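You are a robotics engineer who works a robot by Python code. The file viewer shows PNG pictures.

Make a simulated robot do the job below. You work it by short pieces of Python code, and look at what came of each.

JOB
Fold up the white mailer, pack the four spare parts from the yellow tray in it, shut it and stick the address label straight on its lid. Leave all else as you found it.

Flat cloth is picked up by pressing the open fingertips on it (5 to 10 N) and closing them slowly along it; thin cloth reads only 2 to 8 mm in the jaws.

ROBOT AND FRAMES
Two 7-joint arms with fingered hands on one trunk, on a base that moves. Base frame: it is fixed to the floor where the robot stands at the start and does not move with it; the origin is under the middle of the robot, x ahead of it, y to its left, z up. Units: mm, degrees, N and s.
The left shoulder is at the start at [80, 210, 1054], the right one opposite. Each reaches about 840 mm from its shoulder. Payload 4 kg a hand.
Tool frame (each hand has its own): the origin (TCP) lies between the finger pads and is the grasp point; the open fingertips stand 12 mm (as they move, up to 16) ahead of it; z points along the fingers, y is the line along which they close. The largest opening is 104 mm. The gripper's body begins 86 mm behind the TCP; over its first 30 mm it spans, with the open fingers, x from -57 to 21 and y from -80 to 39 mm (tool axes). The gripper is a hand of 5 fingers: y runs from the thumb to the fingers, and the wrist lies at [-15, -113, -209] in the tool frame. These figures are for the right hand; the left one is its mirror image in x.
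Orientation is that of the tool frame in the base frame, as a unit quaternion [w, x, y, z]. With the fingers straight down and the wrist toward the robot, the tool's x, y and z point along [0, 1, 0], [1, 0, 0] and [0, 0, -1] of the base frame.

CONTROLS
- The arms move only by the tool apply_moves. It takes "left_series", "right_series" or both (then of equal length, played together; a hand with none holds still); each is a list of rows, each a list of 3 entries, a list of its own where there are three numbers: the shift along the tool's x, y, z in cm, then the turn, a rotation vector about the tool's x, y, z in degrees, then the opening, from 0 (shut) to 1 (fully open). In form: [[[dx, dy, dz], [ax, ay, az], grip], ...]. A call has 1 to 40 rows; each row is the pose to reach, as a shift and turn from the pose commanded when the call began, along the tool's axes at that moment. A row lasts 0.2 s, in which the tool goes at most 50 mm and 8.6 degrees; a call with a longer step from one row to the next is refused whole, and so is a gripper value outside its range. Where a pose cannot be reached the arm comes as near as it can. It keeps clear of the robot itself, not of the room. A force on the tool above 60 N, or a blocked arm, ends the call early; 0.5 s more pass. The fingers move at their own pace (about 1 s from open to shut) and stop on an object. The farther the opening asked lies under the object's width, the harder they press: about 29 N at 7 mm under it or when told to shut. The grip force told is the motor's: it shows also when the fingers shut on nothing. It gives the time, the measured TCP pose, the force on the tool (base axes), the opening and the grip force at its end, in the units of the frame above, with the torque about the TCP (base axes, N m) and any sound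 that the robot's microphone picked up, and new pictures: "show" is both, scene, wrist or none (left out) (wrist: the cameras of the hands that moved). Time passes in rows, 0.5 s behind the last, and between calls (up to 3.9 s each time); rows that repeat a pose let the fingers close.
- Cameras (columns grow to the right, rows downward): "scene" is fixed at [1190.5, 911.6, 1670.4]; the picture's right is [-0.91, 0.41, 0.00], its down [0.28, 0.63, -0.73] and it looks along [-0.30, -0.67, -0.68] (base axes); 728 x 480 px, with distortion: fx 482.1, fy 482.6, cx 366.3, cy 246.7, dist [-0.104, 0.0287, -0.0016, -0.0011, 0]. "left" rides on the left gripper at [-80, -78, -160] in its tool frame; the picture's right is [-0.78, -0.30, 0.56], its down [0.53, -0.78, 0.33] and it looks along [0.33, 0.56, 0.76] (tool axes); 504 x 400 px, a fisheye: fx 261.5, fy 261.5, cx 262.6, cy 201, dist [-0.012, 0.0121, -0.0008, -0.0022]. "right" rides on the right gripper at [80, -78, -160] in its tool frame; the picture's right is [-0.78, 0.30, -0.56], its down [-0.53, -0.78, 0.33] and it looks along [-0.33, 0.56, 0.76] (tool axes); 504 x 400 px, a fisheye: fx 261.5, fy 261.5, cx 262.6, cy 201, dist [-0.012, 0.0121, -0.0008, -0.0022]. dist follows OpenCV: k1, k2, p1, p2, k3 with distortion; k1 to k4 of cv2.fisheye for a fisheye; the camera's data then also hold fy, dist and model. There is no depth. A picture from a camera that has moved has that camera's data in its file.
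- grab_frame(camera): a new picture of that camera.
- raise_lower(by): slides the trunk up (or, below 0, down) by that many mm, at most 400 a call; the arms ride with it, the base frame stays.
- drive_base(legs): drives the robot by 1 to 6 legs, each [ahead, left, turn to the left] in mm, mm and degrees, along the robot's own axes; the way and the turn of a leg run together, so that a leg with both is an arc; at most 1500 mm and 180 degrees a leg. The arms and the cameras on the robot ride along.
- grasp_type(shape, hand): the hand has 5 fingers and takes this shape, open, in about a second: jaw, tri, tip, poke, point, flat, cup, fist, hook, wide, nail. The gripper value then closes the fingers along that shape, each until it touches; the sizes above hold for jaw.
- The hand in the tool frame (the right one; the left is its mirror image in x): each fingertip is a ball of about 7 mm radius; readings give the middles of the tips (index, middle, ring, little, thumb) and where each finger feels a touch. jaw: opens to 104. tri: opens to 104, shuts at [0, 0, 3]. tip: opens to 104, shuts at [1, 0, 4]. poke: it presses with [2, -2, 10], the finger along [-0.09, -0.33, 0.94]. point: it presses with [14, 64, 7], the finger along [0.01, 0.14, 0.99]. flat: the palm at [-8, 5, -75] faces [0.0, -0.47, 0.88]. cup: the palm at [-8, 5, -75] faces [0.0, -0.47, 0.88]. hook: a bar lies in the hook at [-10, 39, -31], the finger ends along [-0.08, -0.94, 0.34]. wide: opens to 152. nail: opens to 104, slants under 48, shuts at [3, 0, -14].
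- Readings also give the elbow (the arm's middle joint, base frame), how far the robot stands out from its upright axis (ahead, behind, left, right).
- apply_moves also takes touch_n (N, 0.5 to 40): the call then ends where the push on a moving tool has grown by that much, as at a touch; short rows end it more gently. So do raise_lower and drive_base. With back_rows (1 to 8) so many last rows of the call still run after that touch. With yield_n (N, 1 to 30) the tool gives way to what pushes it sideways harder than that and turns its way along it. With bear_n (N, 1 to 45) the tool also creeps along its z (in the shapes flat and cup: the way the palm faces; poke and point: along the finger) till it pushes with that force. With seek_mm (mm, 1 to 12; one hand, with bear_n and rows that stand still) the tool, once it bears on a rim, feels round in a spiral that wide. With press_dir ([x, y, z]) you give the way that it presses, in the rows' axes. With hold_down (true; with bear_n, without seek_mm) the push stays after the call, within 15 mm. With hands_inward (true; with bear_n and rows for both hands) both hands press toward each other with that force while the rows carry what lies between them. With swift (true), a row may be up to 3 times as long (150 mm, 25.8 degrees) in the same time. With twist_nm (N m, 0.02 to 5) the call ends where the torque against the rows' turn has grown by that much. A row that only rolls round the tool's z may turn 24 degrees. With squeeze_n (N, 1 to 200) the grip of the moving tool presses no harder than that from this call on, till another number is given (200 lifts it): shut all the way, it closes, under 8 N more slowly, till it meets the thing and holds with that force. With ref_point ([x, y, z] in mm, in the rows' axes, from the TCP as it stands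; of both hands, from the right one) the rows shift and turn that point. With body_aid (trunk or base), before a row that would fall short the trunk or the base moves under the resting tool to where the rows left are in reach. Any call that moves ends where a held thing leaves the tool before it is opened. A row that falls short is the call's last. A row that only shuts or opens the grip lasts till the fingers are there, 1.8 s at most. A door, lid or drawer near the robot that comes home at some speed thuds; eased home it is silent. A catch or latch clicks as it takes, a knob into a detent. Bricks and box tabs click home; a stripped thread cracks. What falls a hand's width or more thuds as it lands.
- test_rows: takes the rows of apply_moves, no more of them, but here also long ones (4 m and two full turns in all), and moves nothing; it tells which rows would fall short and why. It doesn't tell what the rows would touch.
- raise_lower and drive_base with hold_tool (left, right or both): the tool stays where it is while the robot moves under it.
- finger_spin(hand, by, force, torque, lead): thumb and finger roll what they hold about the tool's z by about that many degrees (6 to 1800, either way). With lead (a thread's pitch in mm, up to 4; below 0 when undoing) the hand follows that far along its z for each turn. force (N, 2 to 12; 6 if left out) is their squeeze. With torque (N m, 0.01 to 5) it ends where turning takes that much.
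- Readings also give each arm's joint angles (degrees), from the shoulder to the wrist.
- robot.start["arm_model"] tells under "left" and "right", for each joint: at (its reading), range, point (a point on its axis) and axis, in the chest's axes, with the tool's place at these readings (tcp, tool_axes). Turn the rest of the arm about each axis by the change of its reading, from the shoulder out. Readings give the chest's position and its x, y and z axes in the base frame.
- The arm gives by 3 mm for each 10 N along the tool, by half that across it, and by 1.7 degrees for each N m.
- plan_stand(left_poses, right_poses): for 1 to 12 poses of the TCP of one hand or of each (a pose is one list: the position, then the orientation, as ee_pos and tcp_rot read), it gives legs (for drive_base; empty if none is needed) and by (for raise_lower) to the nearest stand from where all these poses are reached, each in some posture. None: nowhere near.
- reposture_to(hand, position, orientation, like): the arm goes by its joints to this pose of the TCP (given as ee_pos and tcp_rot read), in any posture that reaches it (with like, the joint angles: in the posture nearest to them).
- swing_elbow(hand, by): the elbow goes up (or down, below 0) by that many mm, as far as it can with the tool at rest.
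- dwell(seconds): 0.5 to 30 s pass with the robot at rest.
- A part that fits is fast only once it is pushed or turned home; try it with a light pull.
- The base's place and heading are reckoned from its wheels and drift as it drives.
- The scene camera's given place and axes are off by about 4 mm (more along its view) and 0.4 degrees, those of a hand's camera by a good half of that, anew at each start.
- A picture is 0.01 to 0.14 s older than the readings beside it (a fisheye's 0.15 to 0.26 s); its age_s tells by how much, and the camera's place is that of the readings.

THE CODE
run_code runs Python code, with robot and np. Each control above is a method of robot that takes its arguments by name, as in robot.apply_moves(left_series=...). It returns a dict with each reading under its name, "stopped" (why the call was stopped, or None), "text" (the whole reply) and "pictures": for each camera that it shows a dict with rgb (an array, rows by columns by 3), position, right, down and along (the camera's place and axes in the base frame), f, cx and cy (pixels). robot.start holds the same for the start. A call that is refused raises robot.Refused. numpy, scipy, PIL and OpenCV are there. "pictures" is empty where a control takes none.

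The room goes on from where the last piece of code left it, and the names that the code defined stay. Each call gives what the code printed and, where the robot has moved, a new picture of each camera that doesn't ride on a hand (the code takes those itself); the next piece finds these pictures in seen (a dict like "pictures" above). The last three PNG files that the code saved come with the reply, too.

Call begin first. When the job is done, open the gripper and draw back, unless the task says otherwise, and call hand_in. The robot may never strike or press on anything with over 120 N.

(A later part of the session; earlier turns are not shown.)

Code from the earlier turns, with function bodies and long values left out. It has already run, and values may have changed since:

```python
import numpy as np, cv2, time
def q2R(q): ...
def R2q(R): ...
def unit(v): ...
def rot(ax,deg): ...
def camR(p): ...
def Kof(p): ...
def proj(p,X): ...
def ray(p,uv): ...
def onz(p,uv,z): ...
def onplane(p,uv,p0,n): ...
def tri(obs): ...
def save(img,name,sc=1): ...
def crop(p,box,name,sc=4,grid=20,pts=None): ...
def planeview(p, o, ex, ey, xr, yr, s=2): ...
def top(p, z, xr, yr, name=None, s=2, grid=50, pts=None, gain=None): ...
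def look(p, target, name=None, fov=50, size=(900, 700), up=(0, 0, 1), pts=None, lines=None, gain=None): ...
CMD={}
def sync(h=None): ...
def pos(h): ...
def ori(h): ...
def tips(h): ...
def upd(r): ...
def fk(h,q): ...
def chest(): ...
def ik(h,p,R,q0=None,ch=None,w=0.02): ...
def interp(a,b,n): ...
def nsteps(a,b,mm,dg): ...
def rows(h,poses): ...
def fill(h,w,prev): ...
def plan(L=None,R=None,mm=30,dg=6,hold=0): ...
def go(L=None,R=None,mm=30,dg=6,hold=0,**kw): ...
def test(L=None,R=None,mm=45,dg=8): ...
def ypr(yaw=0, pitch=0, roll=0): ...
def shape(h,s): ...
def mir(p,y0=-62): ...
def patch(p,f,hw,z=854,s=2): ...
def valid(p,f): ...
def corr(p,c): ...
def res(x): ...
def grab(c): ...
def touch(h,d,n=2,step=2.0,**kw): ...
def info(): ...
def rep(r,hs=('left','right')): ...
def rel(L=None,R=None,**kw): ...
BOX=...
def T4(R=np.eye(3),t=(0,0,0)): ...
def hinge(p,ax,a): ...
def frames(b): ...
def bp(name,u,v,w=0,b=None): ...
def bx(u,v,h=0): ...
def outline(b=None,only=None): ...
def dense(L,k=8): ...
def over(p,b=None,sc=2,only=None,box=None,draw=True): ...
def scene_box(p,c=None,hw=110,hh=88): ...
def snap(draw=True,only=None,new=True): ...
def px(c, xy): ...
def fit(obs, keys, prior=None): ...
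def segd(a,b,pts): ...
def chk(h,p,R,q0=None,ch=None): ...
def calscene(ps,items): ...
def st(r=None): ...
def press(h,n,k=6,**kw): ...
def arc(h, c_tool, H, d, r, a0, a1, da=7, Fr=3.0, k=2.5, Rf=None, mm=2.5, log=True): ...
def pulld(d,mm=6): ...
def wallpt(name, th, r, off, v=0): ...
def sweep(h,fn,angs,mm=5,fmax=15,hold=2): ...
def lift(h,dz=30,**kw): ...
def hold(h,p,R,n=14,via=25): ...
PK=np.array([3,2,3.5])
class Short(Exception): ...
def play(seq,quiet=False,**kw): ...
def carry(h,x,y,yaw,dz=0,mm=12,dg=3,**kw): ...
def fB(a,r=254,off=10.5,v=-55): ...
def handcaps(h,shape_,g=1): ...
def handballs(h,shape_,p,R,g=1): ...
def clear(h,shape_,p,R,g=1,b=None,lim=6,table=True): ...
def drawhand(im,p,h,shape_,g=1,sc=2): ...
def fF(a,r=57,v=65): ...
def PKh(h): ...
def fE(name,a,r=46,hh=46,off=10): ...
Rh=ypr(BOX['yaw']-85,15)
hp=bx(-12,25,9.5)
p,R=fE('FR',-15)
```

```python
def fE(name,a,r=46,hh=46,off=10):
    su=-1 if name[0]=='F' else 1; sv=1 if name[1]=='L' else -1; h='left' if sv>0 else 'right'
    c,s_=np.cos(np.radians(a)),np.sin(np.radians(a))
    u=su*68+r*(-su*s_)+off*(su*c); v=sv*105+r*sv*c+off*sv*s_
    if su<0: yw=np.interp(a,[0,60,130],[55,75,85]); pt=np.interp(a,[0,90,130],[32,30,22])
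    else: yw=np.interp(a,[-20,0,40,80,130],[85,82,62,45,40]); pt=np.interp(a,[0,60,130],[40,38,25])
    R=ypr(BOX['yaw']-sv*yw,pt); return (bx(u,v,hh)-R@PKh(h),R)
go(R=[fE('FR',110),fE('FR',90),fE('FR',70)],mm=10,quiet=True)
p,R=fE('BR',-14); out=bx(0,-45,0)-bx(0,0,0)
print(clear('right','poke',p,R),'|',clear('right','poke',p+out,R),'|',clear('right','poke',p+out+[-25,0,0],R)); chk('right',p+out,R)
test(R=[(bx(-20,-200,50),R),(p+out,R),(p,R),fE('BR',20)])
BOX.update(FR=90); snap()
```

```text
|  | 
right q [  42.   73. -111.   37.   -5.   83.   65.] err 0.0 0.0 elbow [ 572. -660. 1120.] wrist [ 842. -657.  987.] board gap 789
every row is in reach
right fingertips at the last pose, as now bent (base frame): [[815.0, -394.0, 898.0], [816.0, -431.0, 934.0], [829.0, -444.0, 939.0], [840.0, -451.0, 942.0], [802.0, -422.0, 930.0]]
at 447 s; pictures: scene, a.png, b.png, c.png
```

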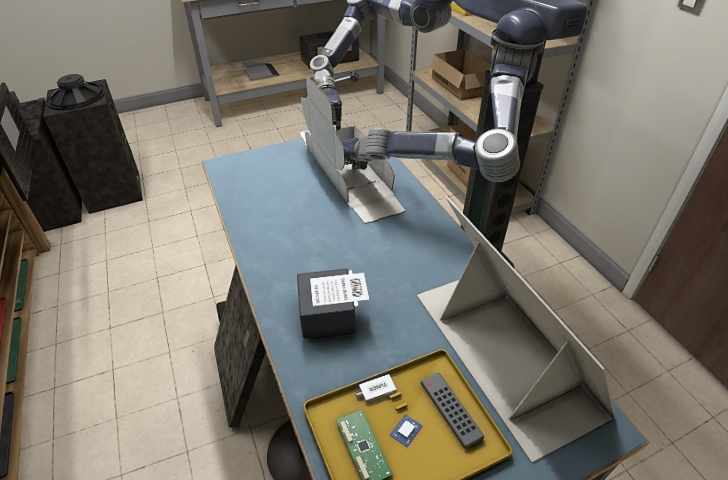

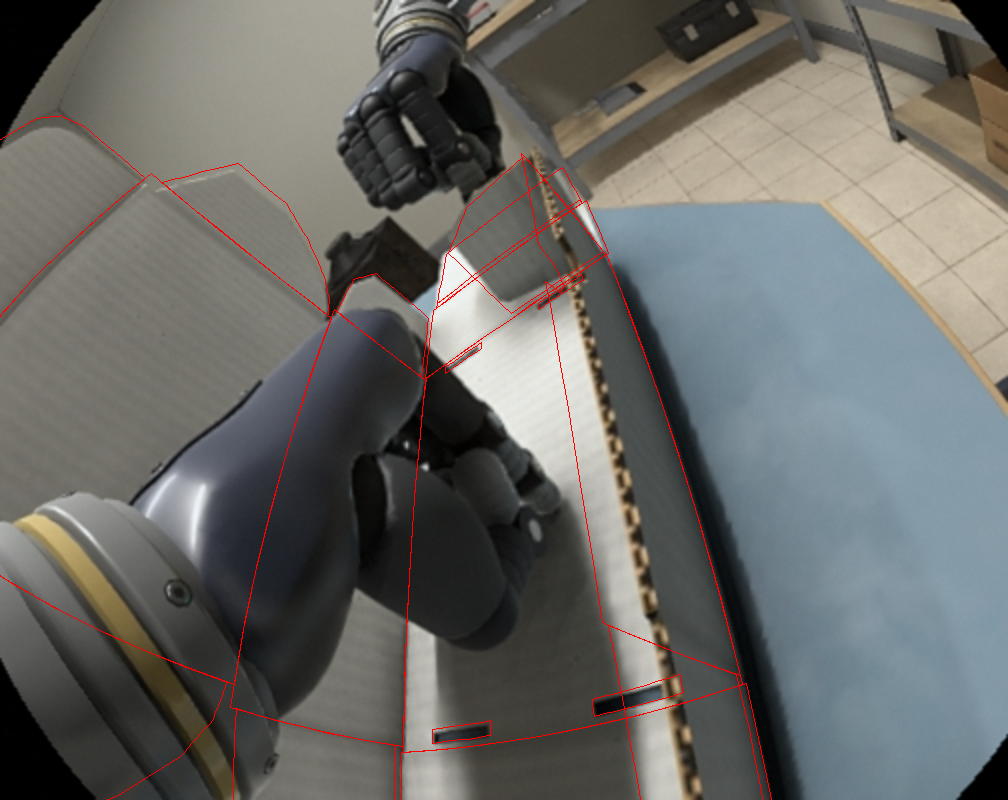

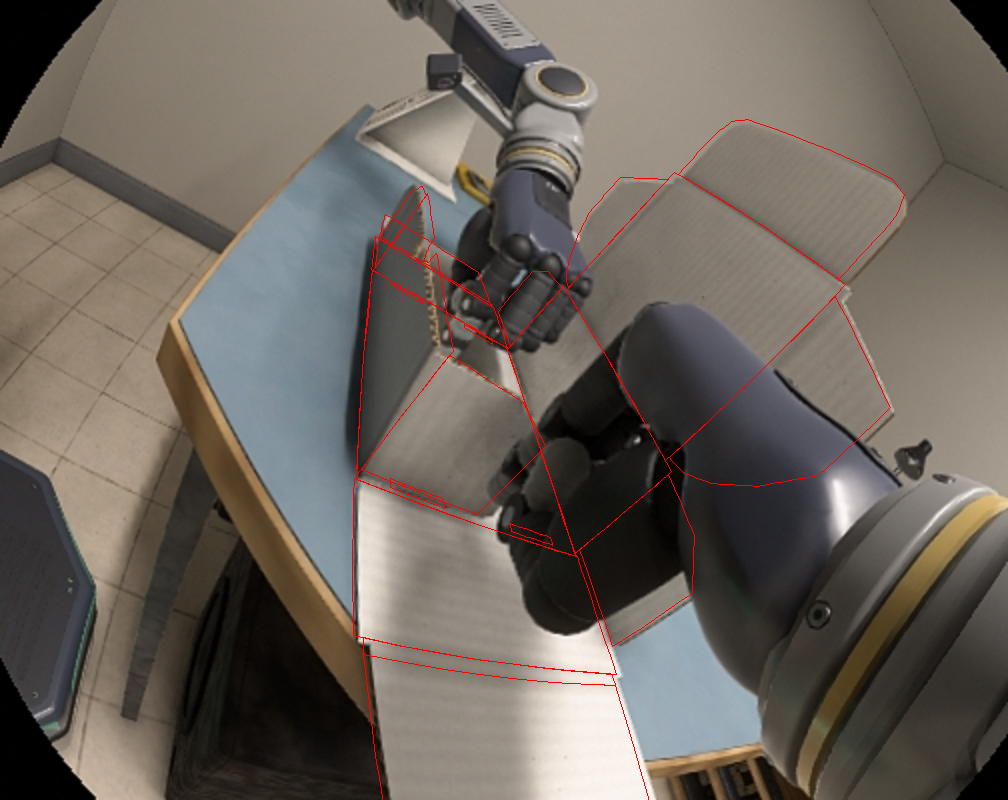

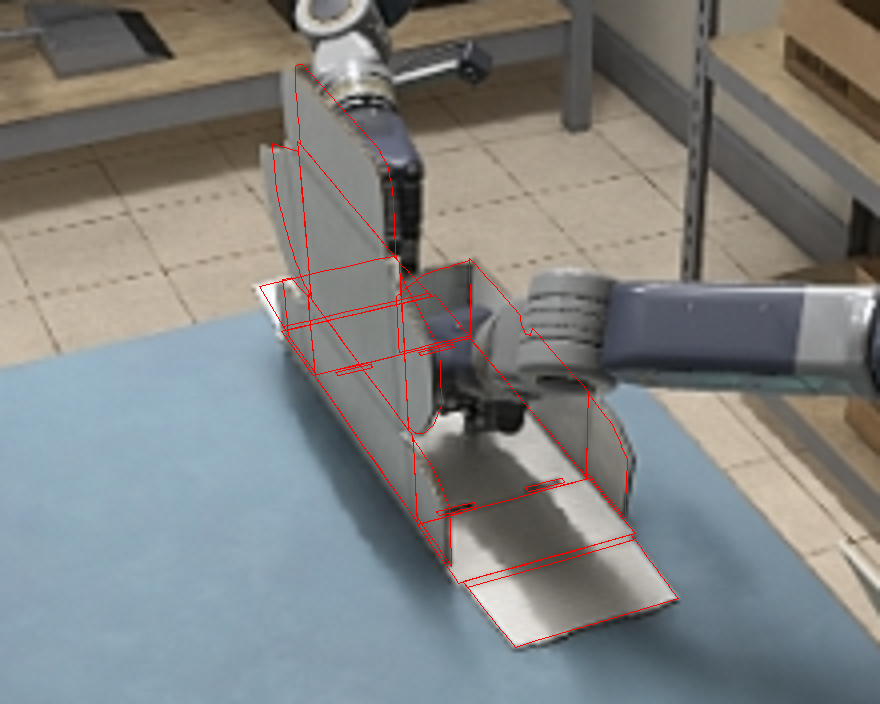

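```python
BOX.update(FR=80,F=87,B=89)
go(R=[(bx(-20,-200,50),R),(p+out,R)],mm=25,quiet=True); go(R=[(p,R)],mm=10,quiet=True)
sweep('right',lambda a:fE('BR',a),[5,25,45,65,85,105,120,135,140])
BOX.update(BR=130); snap()
```

```text
a 5 F [ 0.6 -0.1 -0.1] |F| 0.6 e [ 1.1 -2.6  0.1] [(0, [8.1, 5.9, -13.8])] | o [-0.23, -1.13, 14.76] 
a 25 F [ 0.7 -0.6  0.4] |F| 1.0 e [ 0.8 -0.1 -0.5] [(0, [7.7, 6.5, -11.6])] | o [0.28, -1.4, 15.06] 
a 45 F [ 7.2 -3.   2.5] |F| 8.2 e [ 3.3 -3.9  2.3] [(0, [6.8, -0.6, 1.9])] | o [-3.04, -0.59, 14.68] 
a 65 F [ 9.5 -8.3  5. ] |F| 13.6 e [ 5.5 -8.3  2.2] [(0, [8.8, 3.9, -13.0])] | o [-6.05, 1.24, 14.47] 
a 85 F [  1.4 -11.1   0.5] |F| 11.2 e [ 3.3 -7.  -0. ] [(0, [2.6, 29.2, -60.2]), (1, [-3.1, 31.7, -79.0])] | o [-1.95, 3.99, 13.6] 
a 105 F [-0.8 -3.8  1.4] |F| 4.1 e [ 0.2 -3.2  0.2] [(0, [10.9, 7.2, -14.8]), (1, [-2.4, 34.2, -42.9])] | o [-0.53, 5.56, 13.1] 
a 120 F [  0.3 -10.2   4.5] |F| 11.2 e [ 1.9 -7.9  2.4] [(0, [3.7, 31.1, -78.8]), (1, [-5.7, 34.2, -29.4])] | o [-1.05, 5.62, 13.86] 
a 135 F [-0.8 -4.8  1.3] |F| 5.1 e [ 1.6 -3.3  0.3] [(0, [4.8, 7.1, 3.9]), (1, [-7.5, 37.6, -27.4])] | o [-0.31, 2.23, 13.12] 
a 140 F [-0.6 -4.4  1. ] |F| 4.5 e [ 0.8 -3.8  0.5] [(0, [4.9, 1.8, 9.8]), (1, [-9.1, 38.6, -25.6])] | o [0.43, 0.6, 14.84]
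at 463 s; pictures: scene, a.png, b.png, c.png
```

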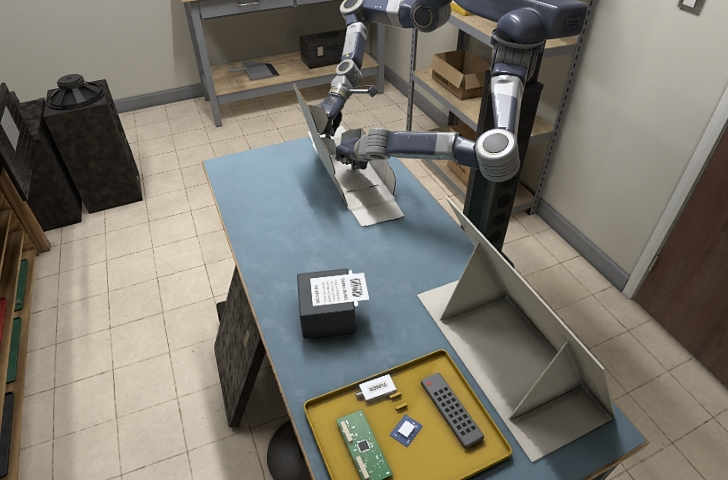

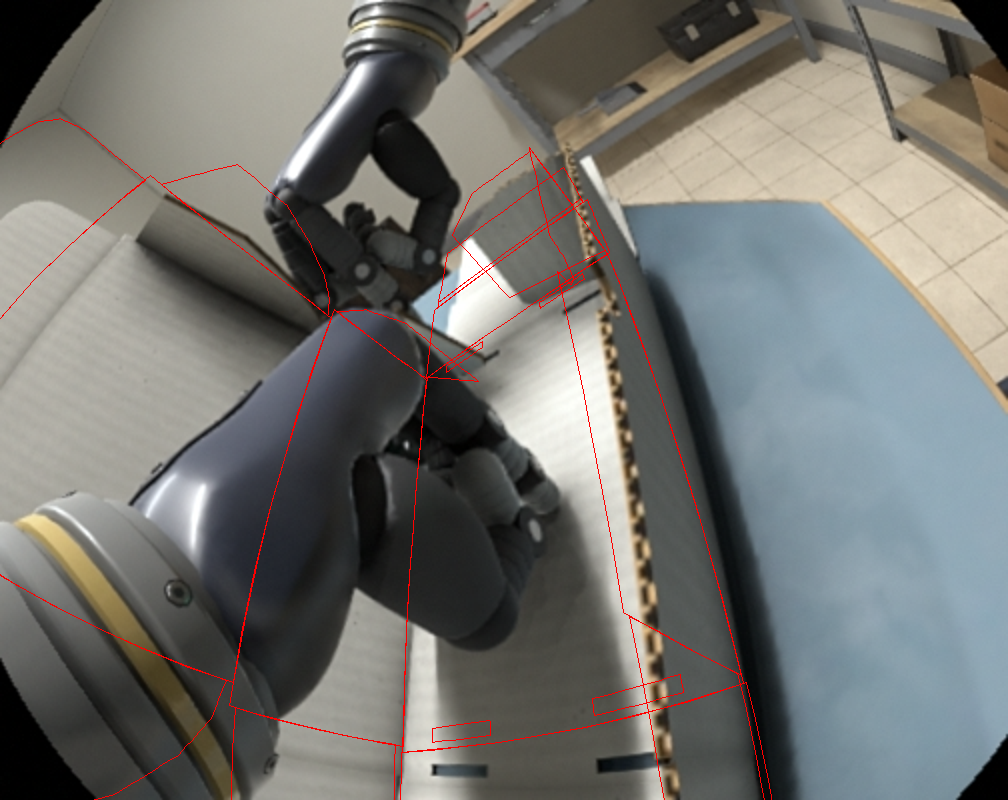

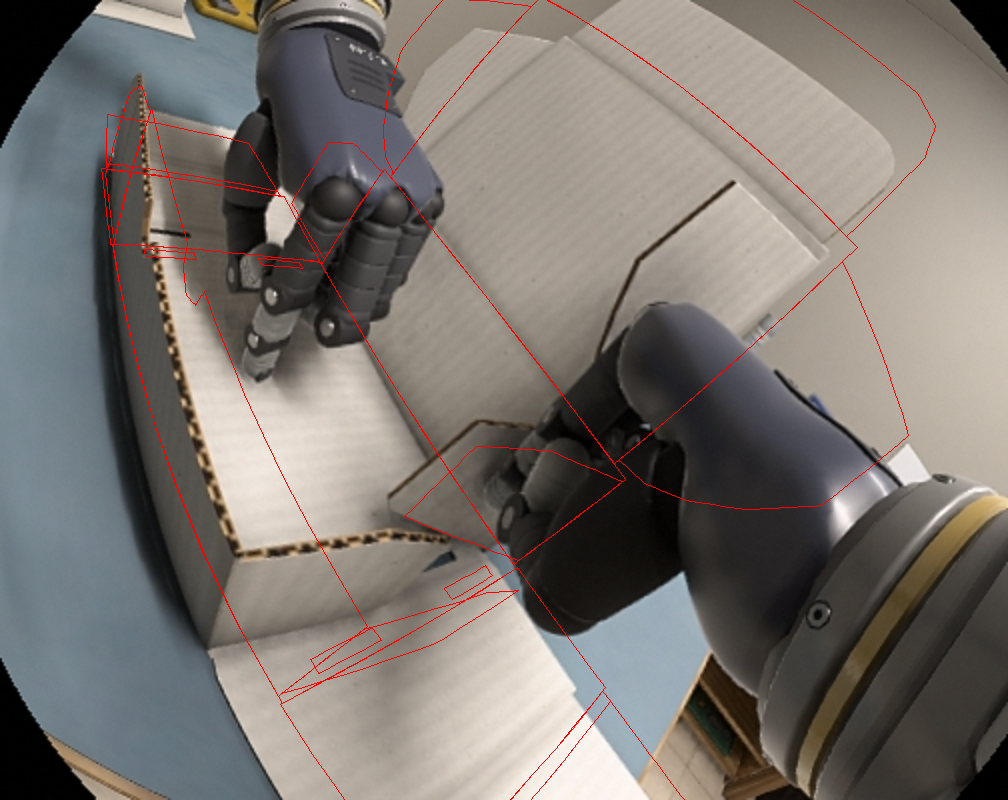

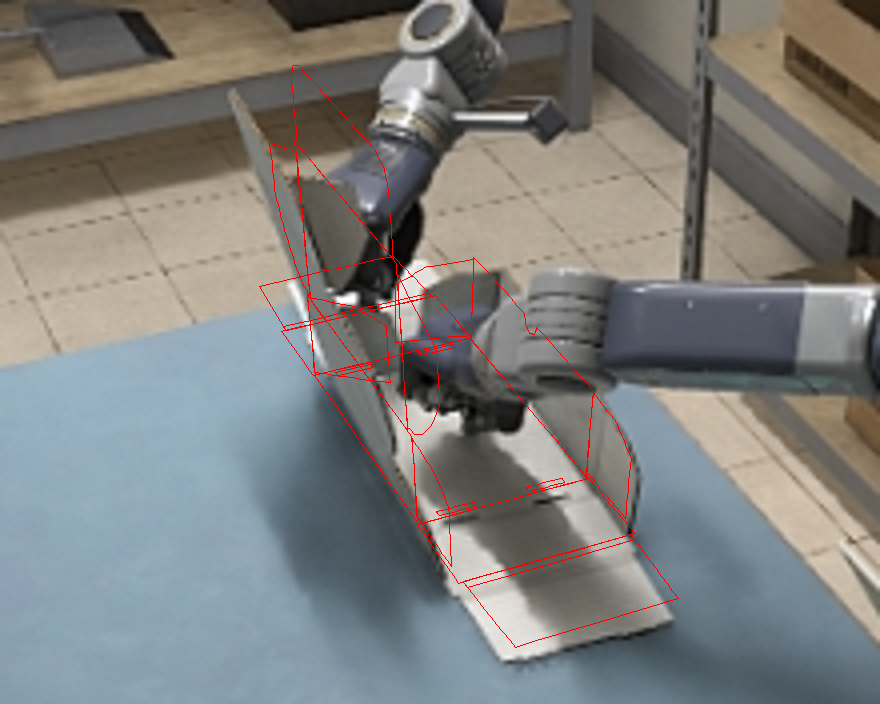

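```python
fit([('base',35,101.7,px('left',(460,770))),('base',-35,101.7,px('left',(628,762))),('base',-35,-101.7,px('left',(582,302))),('base',-35,101.7,px('right',(170,233))),('base',-35,101.7,px('scene',(550,500))),('base',35,101.7,px('scene',(459,519)))],['x','y','yaw'])
dv=bx(0,-1,0)-bx(0,0,0)
for i in range(4):
    rel(R=dv*18+[0,0,2],mm=6,hold=2)
rel(R=dv*30+[-10,0,30],mm=10,hold=2)
BOX.update(BR=80,WR=70); snap()
```

```text
{'x': 745.7, 'y': -224.0, 'yaw': -2.7} res [3.5 2.3 0.2 0.4 0.4 0.5]
t=464.6 R p=[782.4, -339.8, 903.9] F=[-0.32, -0.93, 0.5]m open=0.1 gf=0.0
  left_still pressing with: 14
  left_touch: [[-3.9, 6.2, 11.0], None, None, None, None]
  right_touch: [[5.0, 10.8, 4.1], None, None, None, None]
t=466.5 R p=[780.2, -357.0, 904.1] F=[-0.1, 0.03, -0.07]m open=0.1 gf=0.0
  left_still pressing with: 14
  left_touch: [[-5.4, 4.5, 11.4], None, None, None, None]
t=467.8 R p=[778.0, -375.5, 908.1] F=[-0.29, -0.33, 0.48]m open=0.1 gf=0.0
  left_still pressing with: 14
  left_touch: [[-5.4, 4.0, 10.8], None, None, None, None]
t=469.1 R p=[777.9, -394.9, 908.6] F=[-0.25, -0.54, 0.43]m open=0.1 gf=0.0
  left_still pressing with: 14
  left_touch: [[-4.8, 3.8, 11.8], None, None, None, None]
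t=471.0 R p=[766.1, -423.7, 940.3] F=[-0.3, 0.04, 0.09]m open=0.1 gf=0.0
  left_still pressing with: 14
  left_touch: [[-6.4, 4.7, 11.4], None, None, None, None]
at 471 s; pictures: scene, a.png, b.png, c.png
```

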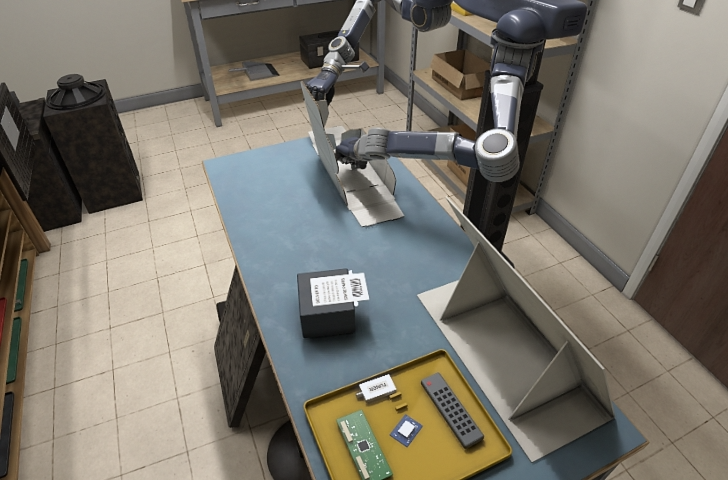

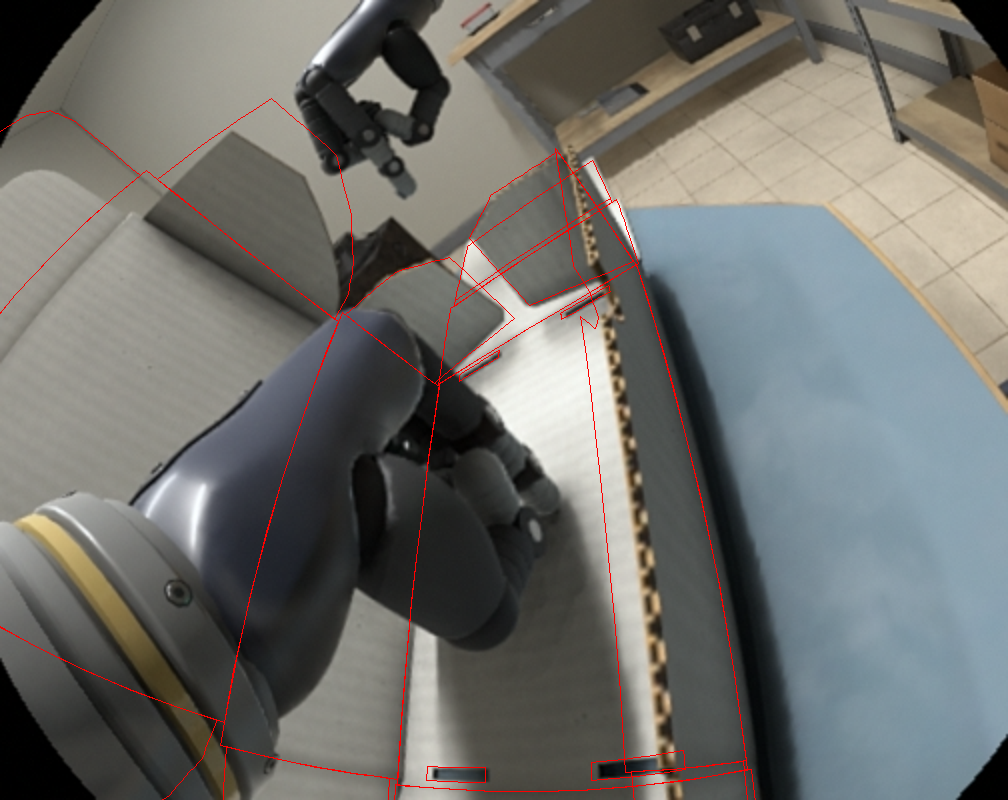

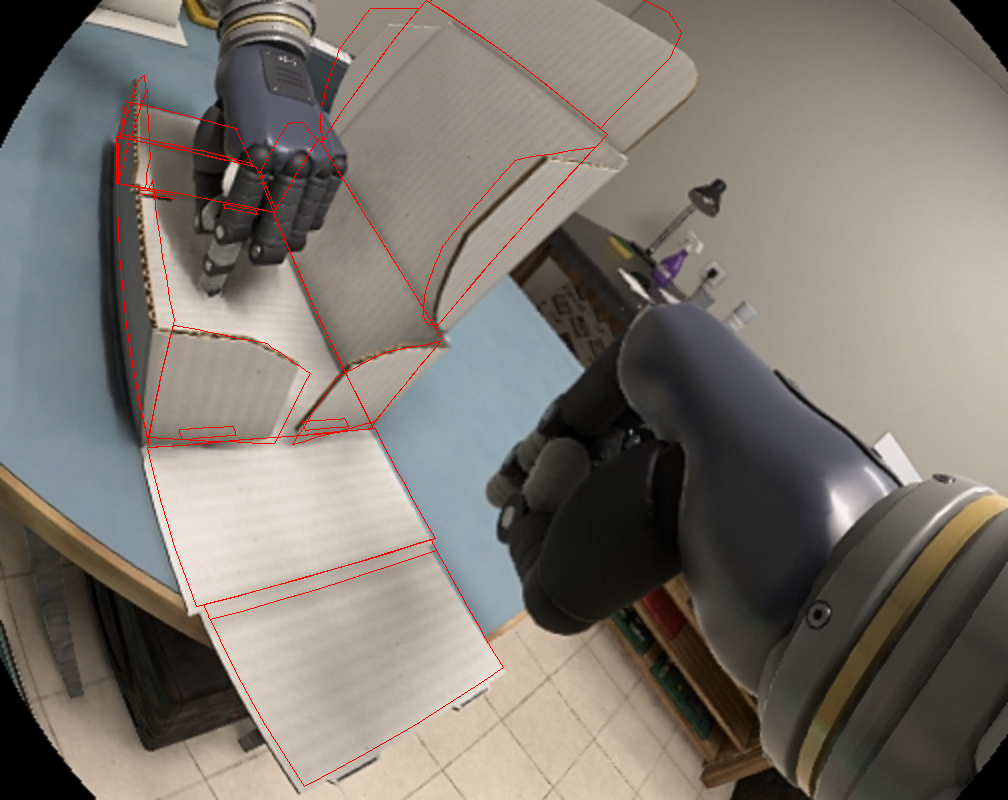

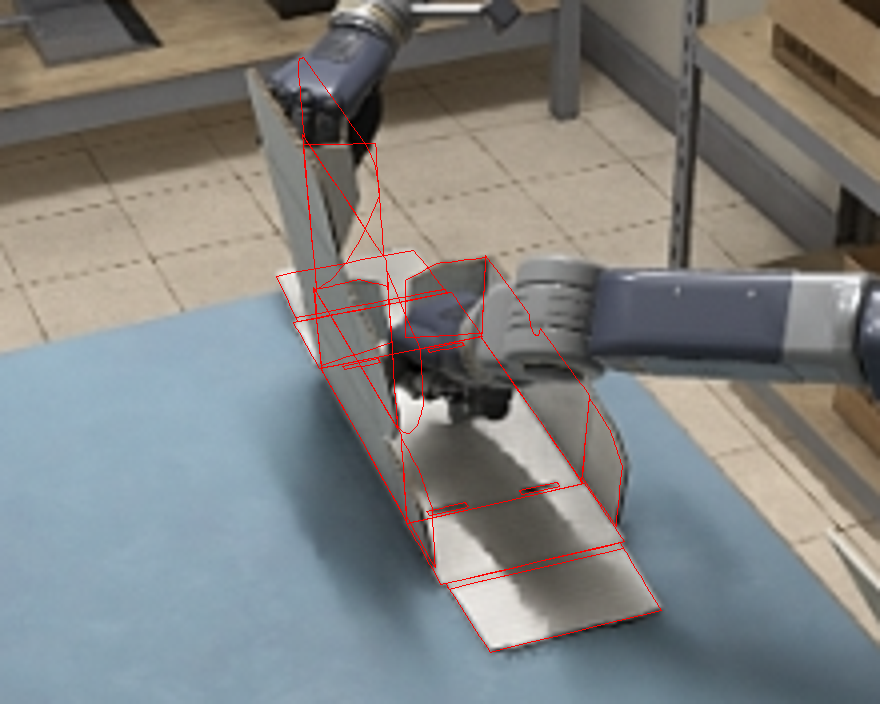

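```python
fit([('LID',268,-97,px('right',(626,158))),('LID',268,-97,px('left',(135,212))),('WR',239,-160.5,px('left',(232,131))),('WR',239,-160.5,px('right',(546,155))),('B',139.5,-105,px('right',(445,345))),
('F',-139.5,-105,px('right',(157,331))),('BR',121,-167,px('right',(343,370))),('BR',70.5,-167,px('right',(297,428))),('FR',-121,-167,px('right',(300,365))),('FR',-70.5,-167,px('right',(270,432))),('LID',268,97,px('right',(452,22))),
('IR',60.5,-258.5,px('right',(503,670))),('IR',-60.5,-258.5,px('right',(300,790))),('base',-35,101.7,px('left',(628,762))),('base',35,101.7,px('left',(460,774)))],['x','y','yaw','F','B','LID','WR','BR','FR'])
yb=BOX['yaw']
for yw,u,v in[(55,0,-10),(45,5,-10),(65,-10,-10)]:
    print(yw,clear('right','poke',bx(u,v,9.5),ypr(yb+yw,12),lim=12))
for nm in('FL','BL'):
    for a in(-12,0,20,40,60,80,100,120,138):
        print(nm,a,clear('left','poke',*fE(nm,a,hh=40),b=dict(BOX,B=93 if nm=='BL' else 86,**{nm:max(0,a)}),lim=10))
    q=None
    for a in(-12,60,135): q=chk('left',*fE(nm,a),q0=q)
```

```text
{'x': 745.3, 'y': -225.0, 'yaw': -3.0, 'F': 82.4, 'B': 83.8, 'LID': -3.9, 'WR': 78.0, 'BR': 83.5, 'FR': 83.2} res [2.4 2.8 4.1 2.1 3.3 4.3 3.2 3.3 1.9 2.2 0.6 0.7 0.9 3.8 3.1]
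55 i2-base:-2 i2-table:0
45 i2-base:-2 i2-table:0
65 i2-base:-2 i2-table:0
FL -12 i1-FL:5 i2-FL:5 m1-FL:7 m2-FL:8 m0-FL:10
FL 0 i1-FL:-4 i2-FL:-4 m1-FL:6 m2-FL:6
FL 20 i1-FL:-3 i2-FL:-3 m1-FL:5 m2-FL:6 i0-FL:10
FL 40 i1-FL:-2 i2-FL:-2 m1-FL:7 m2-FL:7 i0-FL:9
FL 60 i2-FL:-1 i1-FL:-0 m1-FL:7 i0-FL:9
FL 80 i2-FL:0 i1-FL:2 i0-FL:9
FL 100 i2-FL:2 i1-FL:3 i0-FL:9
FL 120 i2-FL:3 i1-FL:3 i0-FL:9
FL 138 i2-FL:3 i1-FL:4
left q [ 103.   60. -115.  110.  122.  -41.  -81.] err 0.0 0.0 elbow [ 289.  217. 1058.] wrist [ 570.  116. 1018.] board gap 162
left q [  75.   62. -100.   88.  132.  -59.  -88.] err 0.0 0.0 elbow [ 416.  228. 1065.] wrist [ 694.  120. 1023.] board gap 115
left q [  60.   69. -100.   89.  128.  -56.  -80.] err 0.0 0.0 elbow [ 492.  218. 1096.] wrist [ 733.   43. 1053.] board gap 143
BL -12 
BL 0 i1-BL:3 i2-BL:4
BL 20 i2-BL:4 i1-BL:4
BL 40 i2-BL:3 i1-BL:4
BL 60 i2-BL:2 i1-BL:4
BL 80 i2-BL:1 i1-BL:3
BL 100 i2-BL:0 i1-BL:1 m0-BL:10
BL 120 i1-BL:-1 i2-BL:-1 l0-WL:5 m1-BL:5 l1-WL:6 r0-WL:7 m0-BL:7 r1-WL:8 i0-BL:9
BL 138 i1-BL:-3 l0-WL:-2 i2-BL:-2 l1-WL:-1 r0-LID:-0 r0-WL:-0 r1-LID:1 r1-WL:1 m1-BL:3 palm-WL:5 m0-LID:6 m1-LID:7 m0-BL:8 r1-BL:8 r0-B:8 i0-BL:8 m2-BL:8 r1-B:9 r0-BL:9 l0-LID:10 m0-B:10
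left q [  41.   61.  -77.   38.  139.  -86. -104.] err 0.0 0.0 elbow [ 552.  150. 1054.] wrist [846. 144. 987.] board gap 100
left q [ 79.  52. -99.  89. 127. -40. -83.] err 0.0 0.0 elbow [ 395.  203. 1020.] wrist [678. 105. 995.] board gap 131
left q [ 74.  33. -90. 107.  57. -46. -25.] err 0.0 0.0 elbow [393. 130. 952.] wrist [ 648.   -1. 1043.] board gap 220
at 471 s; pictures: none, as the robot has not moved
```

```python
def fE(name,a,r=46,hh=42,off=11,wall=None):
    su=-1 if name[0]=='F' else 1; sv=1 if name[1]=='L' else -1; h='left' if sv>0 else 'right'
    b=dict(BOX,**{name:a}); b[name[0]]=wall or np.interp(a,[-10,20,70,110],[BOX[name[0]],88,88,86])
    P=bp(name,su*(66.5+hh),sv*(105+r),-off,b)
    if su<0: yw=np.interp(a,[0,60,130],[55,75,85]); pt=np.interp(a,[0,90,130],[32,30,22])
    else: yw=np.interp(a,[-20,0,40,80,130],[85,82,58,40,32]); pt=np.interp(a,[0,60,130],[40,38,28])
    R=ypr(BOX['yaw']-sv*yw,pt); return (P-R@PKh(h),R)
lift('left',30)
p,R=fE('FL',-16)
go(L=[(CMD['left'][0]+[0,0,70],),(bx(-20,130,110),),(p+[0,0,70],R)],quiet=True)
Rh=ypr(yb+60,12); hp=bx(-5,-10,9.5)
go(R=[(bx(-10,-200,110),ypr(yb+55,20)),(bx(-30,-100,110),Rh),(hp+[0,0,90],)],quiet=True)
hold('right',hp,Rh,14)
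go(L=[(p,R)],mm=15,quiet=True)
ok=sweep('left',lambda a:fE('FL',a),[5,20,35,50,65,85,105,120,135],fmax=4)
BOX.update(FL=125); snap()
```

```text
t=484.8 R p=[739.6, -235.4, 862.9] F=[0.21, -0.24, 13.02]m open=0.1 gf=0.0
  right_still pressing with: 14
  right_touch: [[5.1, 4.4, 10.5], None, None, None, None]
a 5 F [-0.3  0.2 -0.3] |F| 0.5 e [-0.2 -1.   0.8] [] | o [-0.1, -0.3, 14.28] 
a 20 F [-0.8  0.2 -0.2] |F| 0.8 e [-0.7 -1.   0.6] [(0, [3.0, 1.1, 10.5])] | o [-1.99, -1.61, 14.05] 
a 35 F [-1.1  0.8 -0.9] |F| 1.7 e [-0.3 -1.7  0.9] [(0, [3.3, 2.2, 8.3])] | o [-1.61, -1.46, 14.71] 
a 50 F [-0.6  0.7  0.1] |F| 0.9 e [ 0.9 -0.1  0.2] [(0, [3.0, 8.7, 4.7])] | o [-2.02, -1.77, 13.98] 
a 65 F [-0.2  0.8  0.5] |F| 1.0 e [-0.8 -1.3  1.3] [(0, [-0.2, 6.8, -12.8])] | o [-1.02, -1.68, 13.51] 
a 85 F [-0.1  0.9 -0.6] |F| 1.1 e [-0.1 -1.   0.4] [(0, [-2.5, 9.8, -11.5])] | o [-1.51, -1.08, 13.51] 
a 105 F [0.  0.9 0. ] |F| 0.9 e [-0.7 -1.7  1.9] [(0, [-5.8, 3.2, 2.4])] | o [-1.0, -1.18, 13.95] 
a 120 F [0.1 1.1 0.1] |F| 1.1 e [ 1.7 -0.8 -0.9] [(0, [-4.7, 8.0, 4.6])] | o [-0.07, -0.28, 13.91] 
a 135 F [0.4 0.7 0.4] |F| 0.9 e [ 1.1 -0.3 -0.3] [(0, [-5.3, 8.0, 4.2])] | o [1.69, 2.17, 13.73]
at 501 s; pictures: scene, a.png, b.png, c.png
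```

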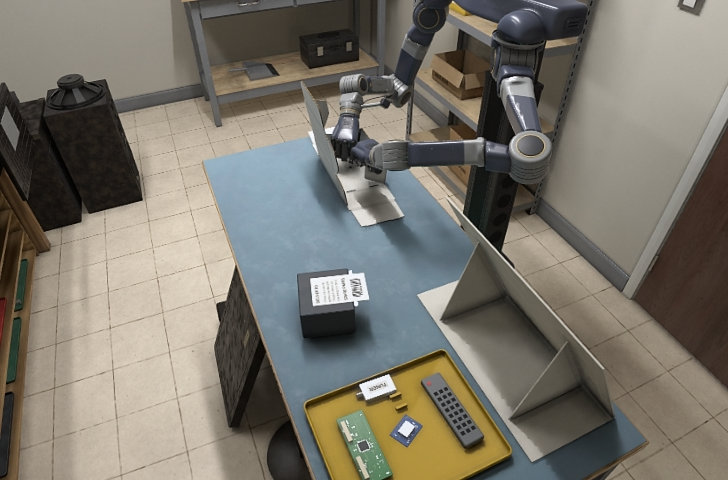

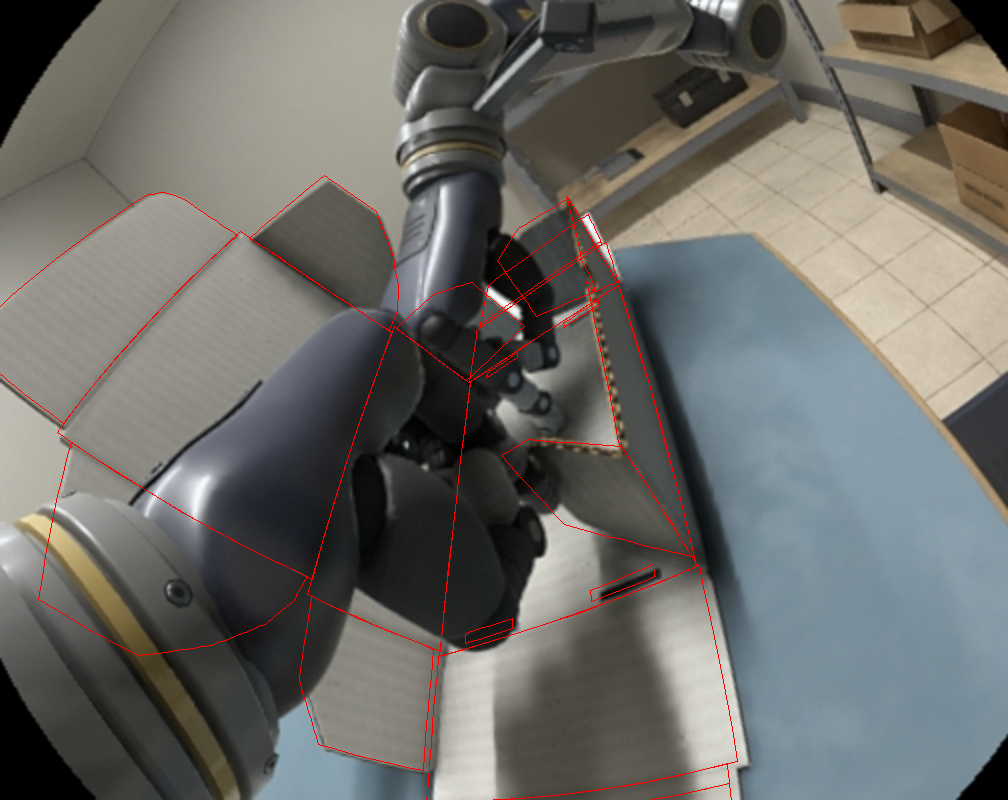

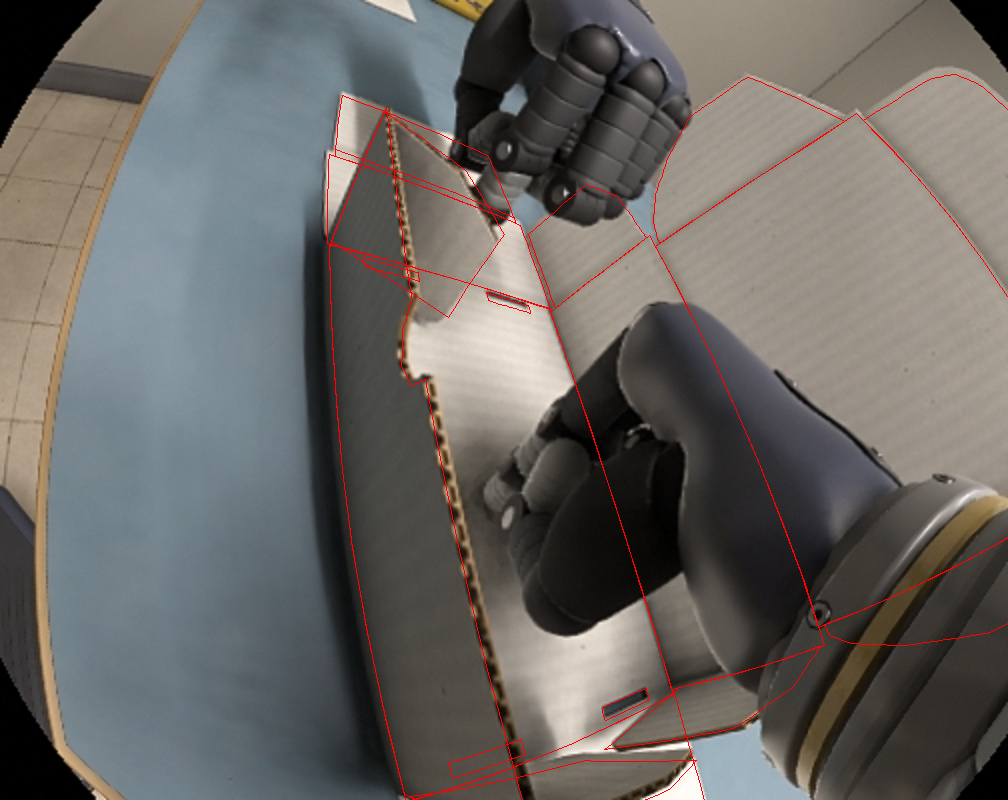

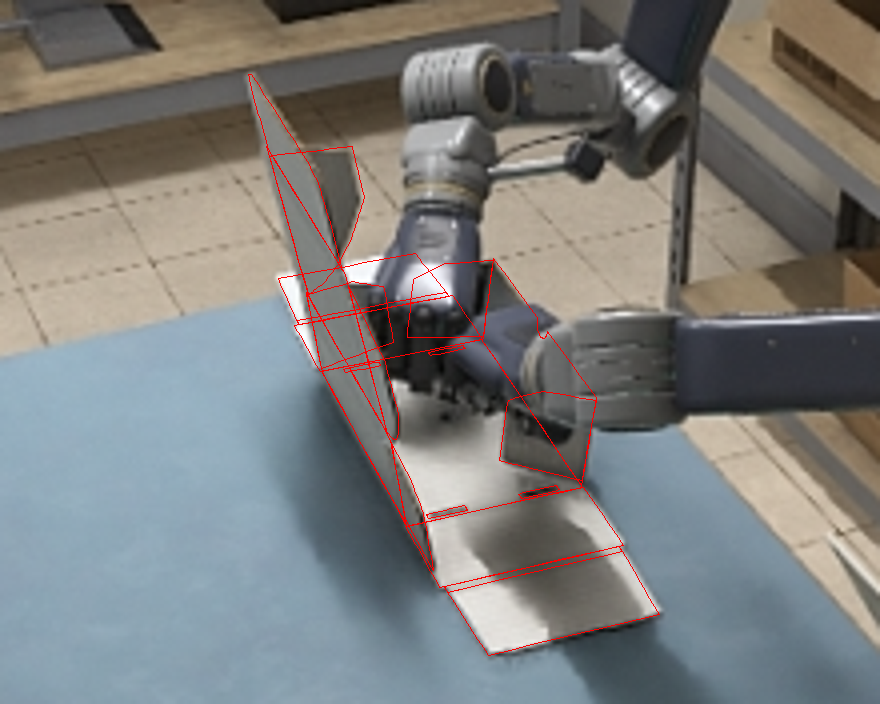

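```python
go(L=[fE('FL',110),fE('FL',90),fE('FL',70),(bx(-20,190,50),)],mm=12,quiet=True)
BOX.update(FL=88)
def fE2(a,r=44,hh=46,off=11):
    b=dict(BOX,BL=a); b['B']=np.interp(a,[-10,20,70,110],[BOX['B'],89,89,86])
    P=bp('BL',66.5+hh,105+r,-off,b)
    yw=np.interp(a,[-20,0,40,80,130],[85,82,60,48,45]); pt=np.interp(a,[0,60,130],[40,36,22])
    R=ypr(BOX['yaw']-yw,pt); return (P-R@PKh('left'),R),b
for a in(-16,0,20,40,60,80,100,120,135):
    (p,R),b=fE2(a); print(a,clear('left','poke',p,R,b=b,lim=10))
(p,R),b=fE2(-16); out=bx(0,45,0)-bx(0,0,0)
test(L=[(bx(-10,200,50),R),(p+out,R),(p,R),fE2(20)[0],fE2(60)[0],fE2(135)[0]])
```

```text
-16 i1-BL:-3 i2-BL:-3 palm-WL:4 i0-WL:8 t1-BL:9 t2-BL:10
0 i1-BL:-1 i2-BL:-1 palm-WL:9
20 i1-BL:1 i2-BL:1 m0-WL:7 m1-WL:9
40 i2-BL:1 i1-BL:1 m0-WL:9 m1-WL:10
60 i2-BL:2 i1-BL:3
80 i2-BL:2 i1-BL:3
100 i2-BL:2 i1-BL:3
120 t1-FL:2 i2-BL:2 i1-BL:3 t2-FL:4 l0-WL:10
135 i2-BL:2 i1-BL:2 l0-WL:4 t1-FL:4 l1-WL:5 r0-LID:7 r0-WL:7 t2-FL:8 r1-LID:8 r1-WL:8 m1-BL:9
every row is in reach
left fingertips at the last pose, as now bent (base frame): [[780.0, -145.0, 901.0], [773.0, -120.0, 946.0], [781.0, -105.0, 952.0], [788.0, -94.0, 957.0], [764.0, -132.0, 941.0]]
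at 503 s; pictures: scene
```

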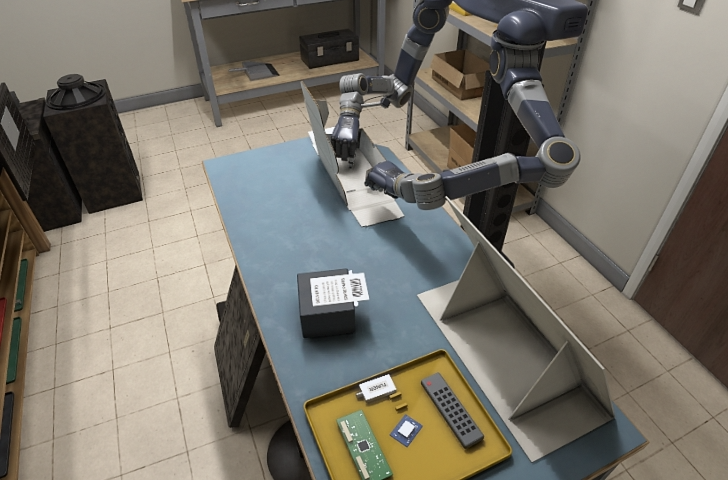

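```python
def fE2(a,r=45,hh=42,off=11):
    b=dict(BOX,BL=a); b['B']=np.interp(a,[-10,20,70,110],[BOX['B'],88,88,86])
    P=bp('BL',66.5+hh+np.interp(a,[60,120],[0,6]),105+r,-off,b)
    yw=np.interp(a,[-20,0,40,80,130],[85,82,60,48,45]); pt=np.interp(a,[0,40,130],[45,40,24])
    R=ypr(BOX['yaw']-yw,pt); return (P-R@PKh('left'),R)
p,R=fE2(-15)
go(L=[(bx(-10,205,50),R),(p+out,R)],mm=25,quiet=True); go(L=[(p,R)],mm=10,hold=2)
ok=sweep('left',fE2,[0,10,20,30,40,50,60,72,85,100,115,128,136],fmax=3.5)
BOX.update(BL=125 if ok else 40); snap()
```

```text
t=506.9 L p=[848.7, -80.0, 893.0] F=[-0.04, -0.29, 0.3]m open=0.3 gf=0.1
  right_still pressing with: 14
  right_touch: [[4.3, 3.8, 11.6], None, None, None, None]
a 0 F [ 0.1  0.  -0. ] |F| 0.1 e [ 1.  -0.7  0.2] [] | o [-0.78, -1.35, 14.17] 
a 10 F [ 0.7  0.3 -0.1] |F| 0.8 e [ 0.1 -0.7  0. ] [(0, [-7.9, 8.4, -19.7])] | o [-0.6, -1.47, 14.55] 
a 20 F [ 0.6  0.1 -0.1] |F| 0.7 e [1.2 0.2 0. ] [(0, [-8.8, 6.8, -17.2])] | o [-0.97, -1.29, 14.8] 
a 30 F [ 1.1  0.8 -0.5] |F| 1.5 e [0.4 1.1 0.4] [(0, [-10.5, 6.7, -14.7])] | o [-1.18, -1.18, 14.74] 
a 40 F [ 0.7  0.6 -0.1] |F| 0.9 e [ 1.  -1.6  0.6] [(0, [-10.3, 6.8, -14.9])] | o [-0.69, -1.28, 14.53] 
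a 50 F [0.6 0.6 0.2] |F| 0.9 e [-0.  -0.8 -0. ] [(0, [-10.9, 4.7, -14.0])] | o [-1.39, -1.56, 14.87] 
a 60 F [ 0.9  0.6 -0.2] |F| 1.1 e [-0.6  0.   0.7] [(0, [-9.3, 4.2, -14.0])] | o [-1.29, -1.2, 14.59] 
a 72 F [ 0.6  0.8 -0.4] |F| 1.1 e [-1.4 -0.3 -0.5] [(0, [-9.6, 4.1, -13.3])] | o [-1.28, -1.29, 14.54] 
a 85 F [-0.   0.8  0.2] |F| 0.9 e [0.4 0.2 0.1] [(0, [-8.7, 8.2, -12.9])] | o [-0.61, -1.19, 13.43] 
a 100 F [0.1 1.1 0.3] |F| 1.2 e [ 0.2  0.8 -0.8] [(0, [-6.8, 7.7, -9.6])] | o [-1.62, -1.96, 15.53] 
a 115 F [-0.3  1.2  0.5] |F| 1.3 e [ 0.7 -0.8  0.8] [(0, [-5.0, 8.3, -9.6])] | o [-0.36, -0.38, 14.27] 
a 128 F [-0.2  0.8  0.7] |F| 1.1 e [-0.9 -0.8  0. ] [(0, [-4.1, 9.2, -9.5])] | o [2.86, 3.24, 13.16] 
a 136 F [-0.6  1.1  0.6] |F| 1.4 e [-1.3 -1.8 -0.1] [(0, [-2.2, 11.0, -7.9])] | o [2.07, 2.62, 13.89]
at 525 s; pictures: scene, a.png, b.png, c.png
```

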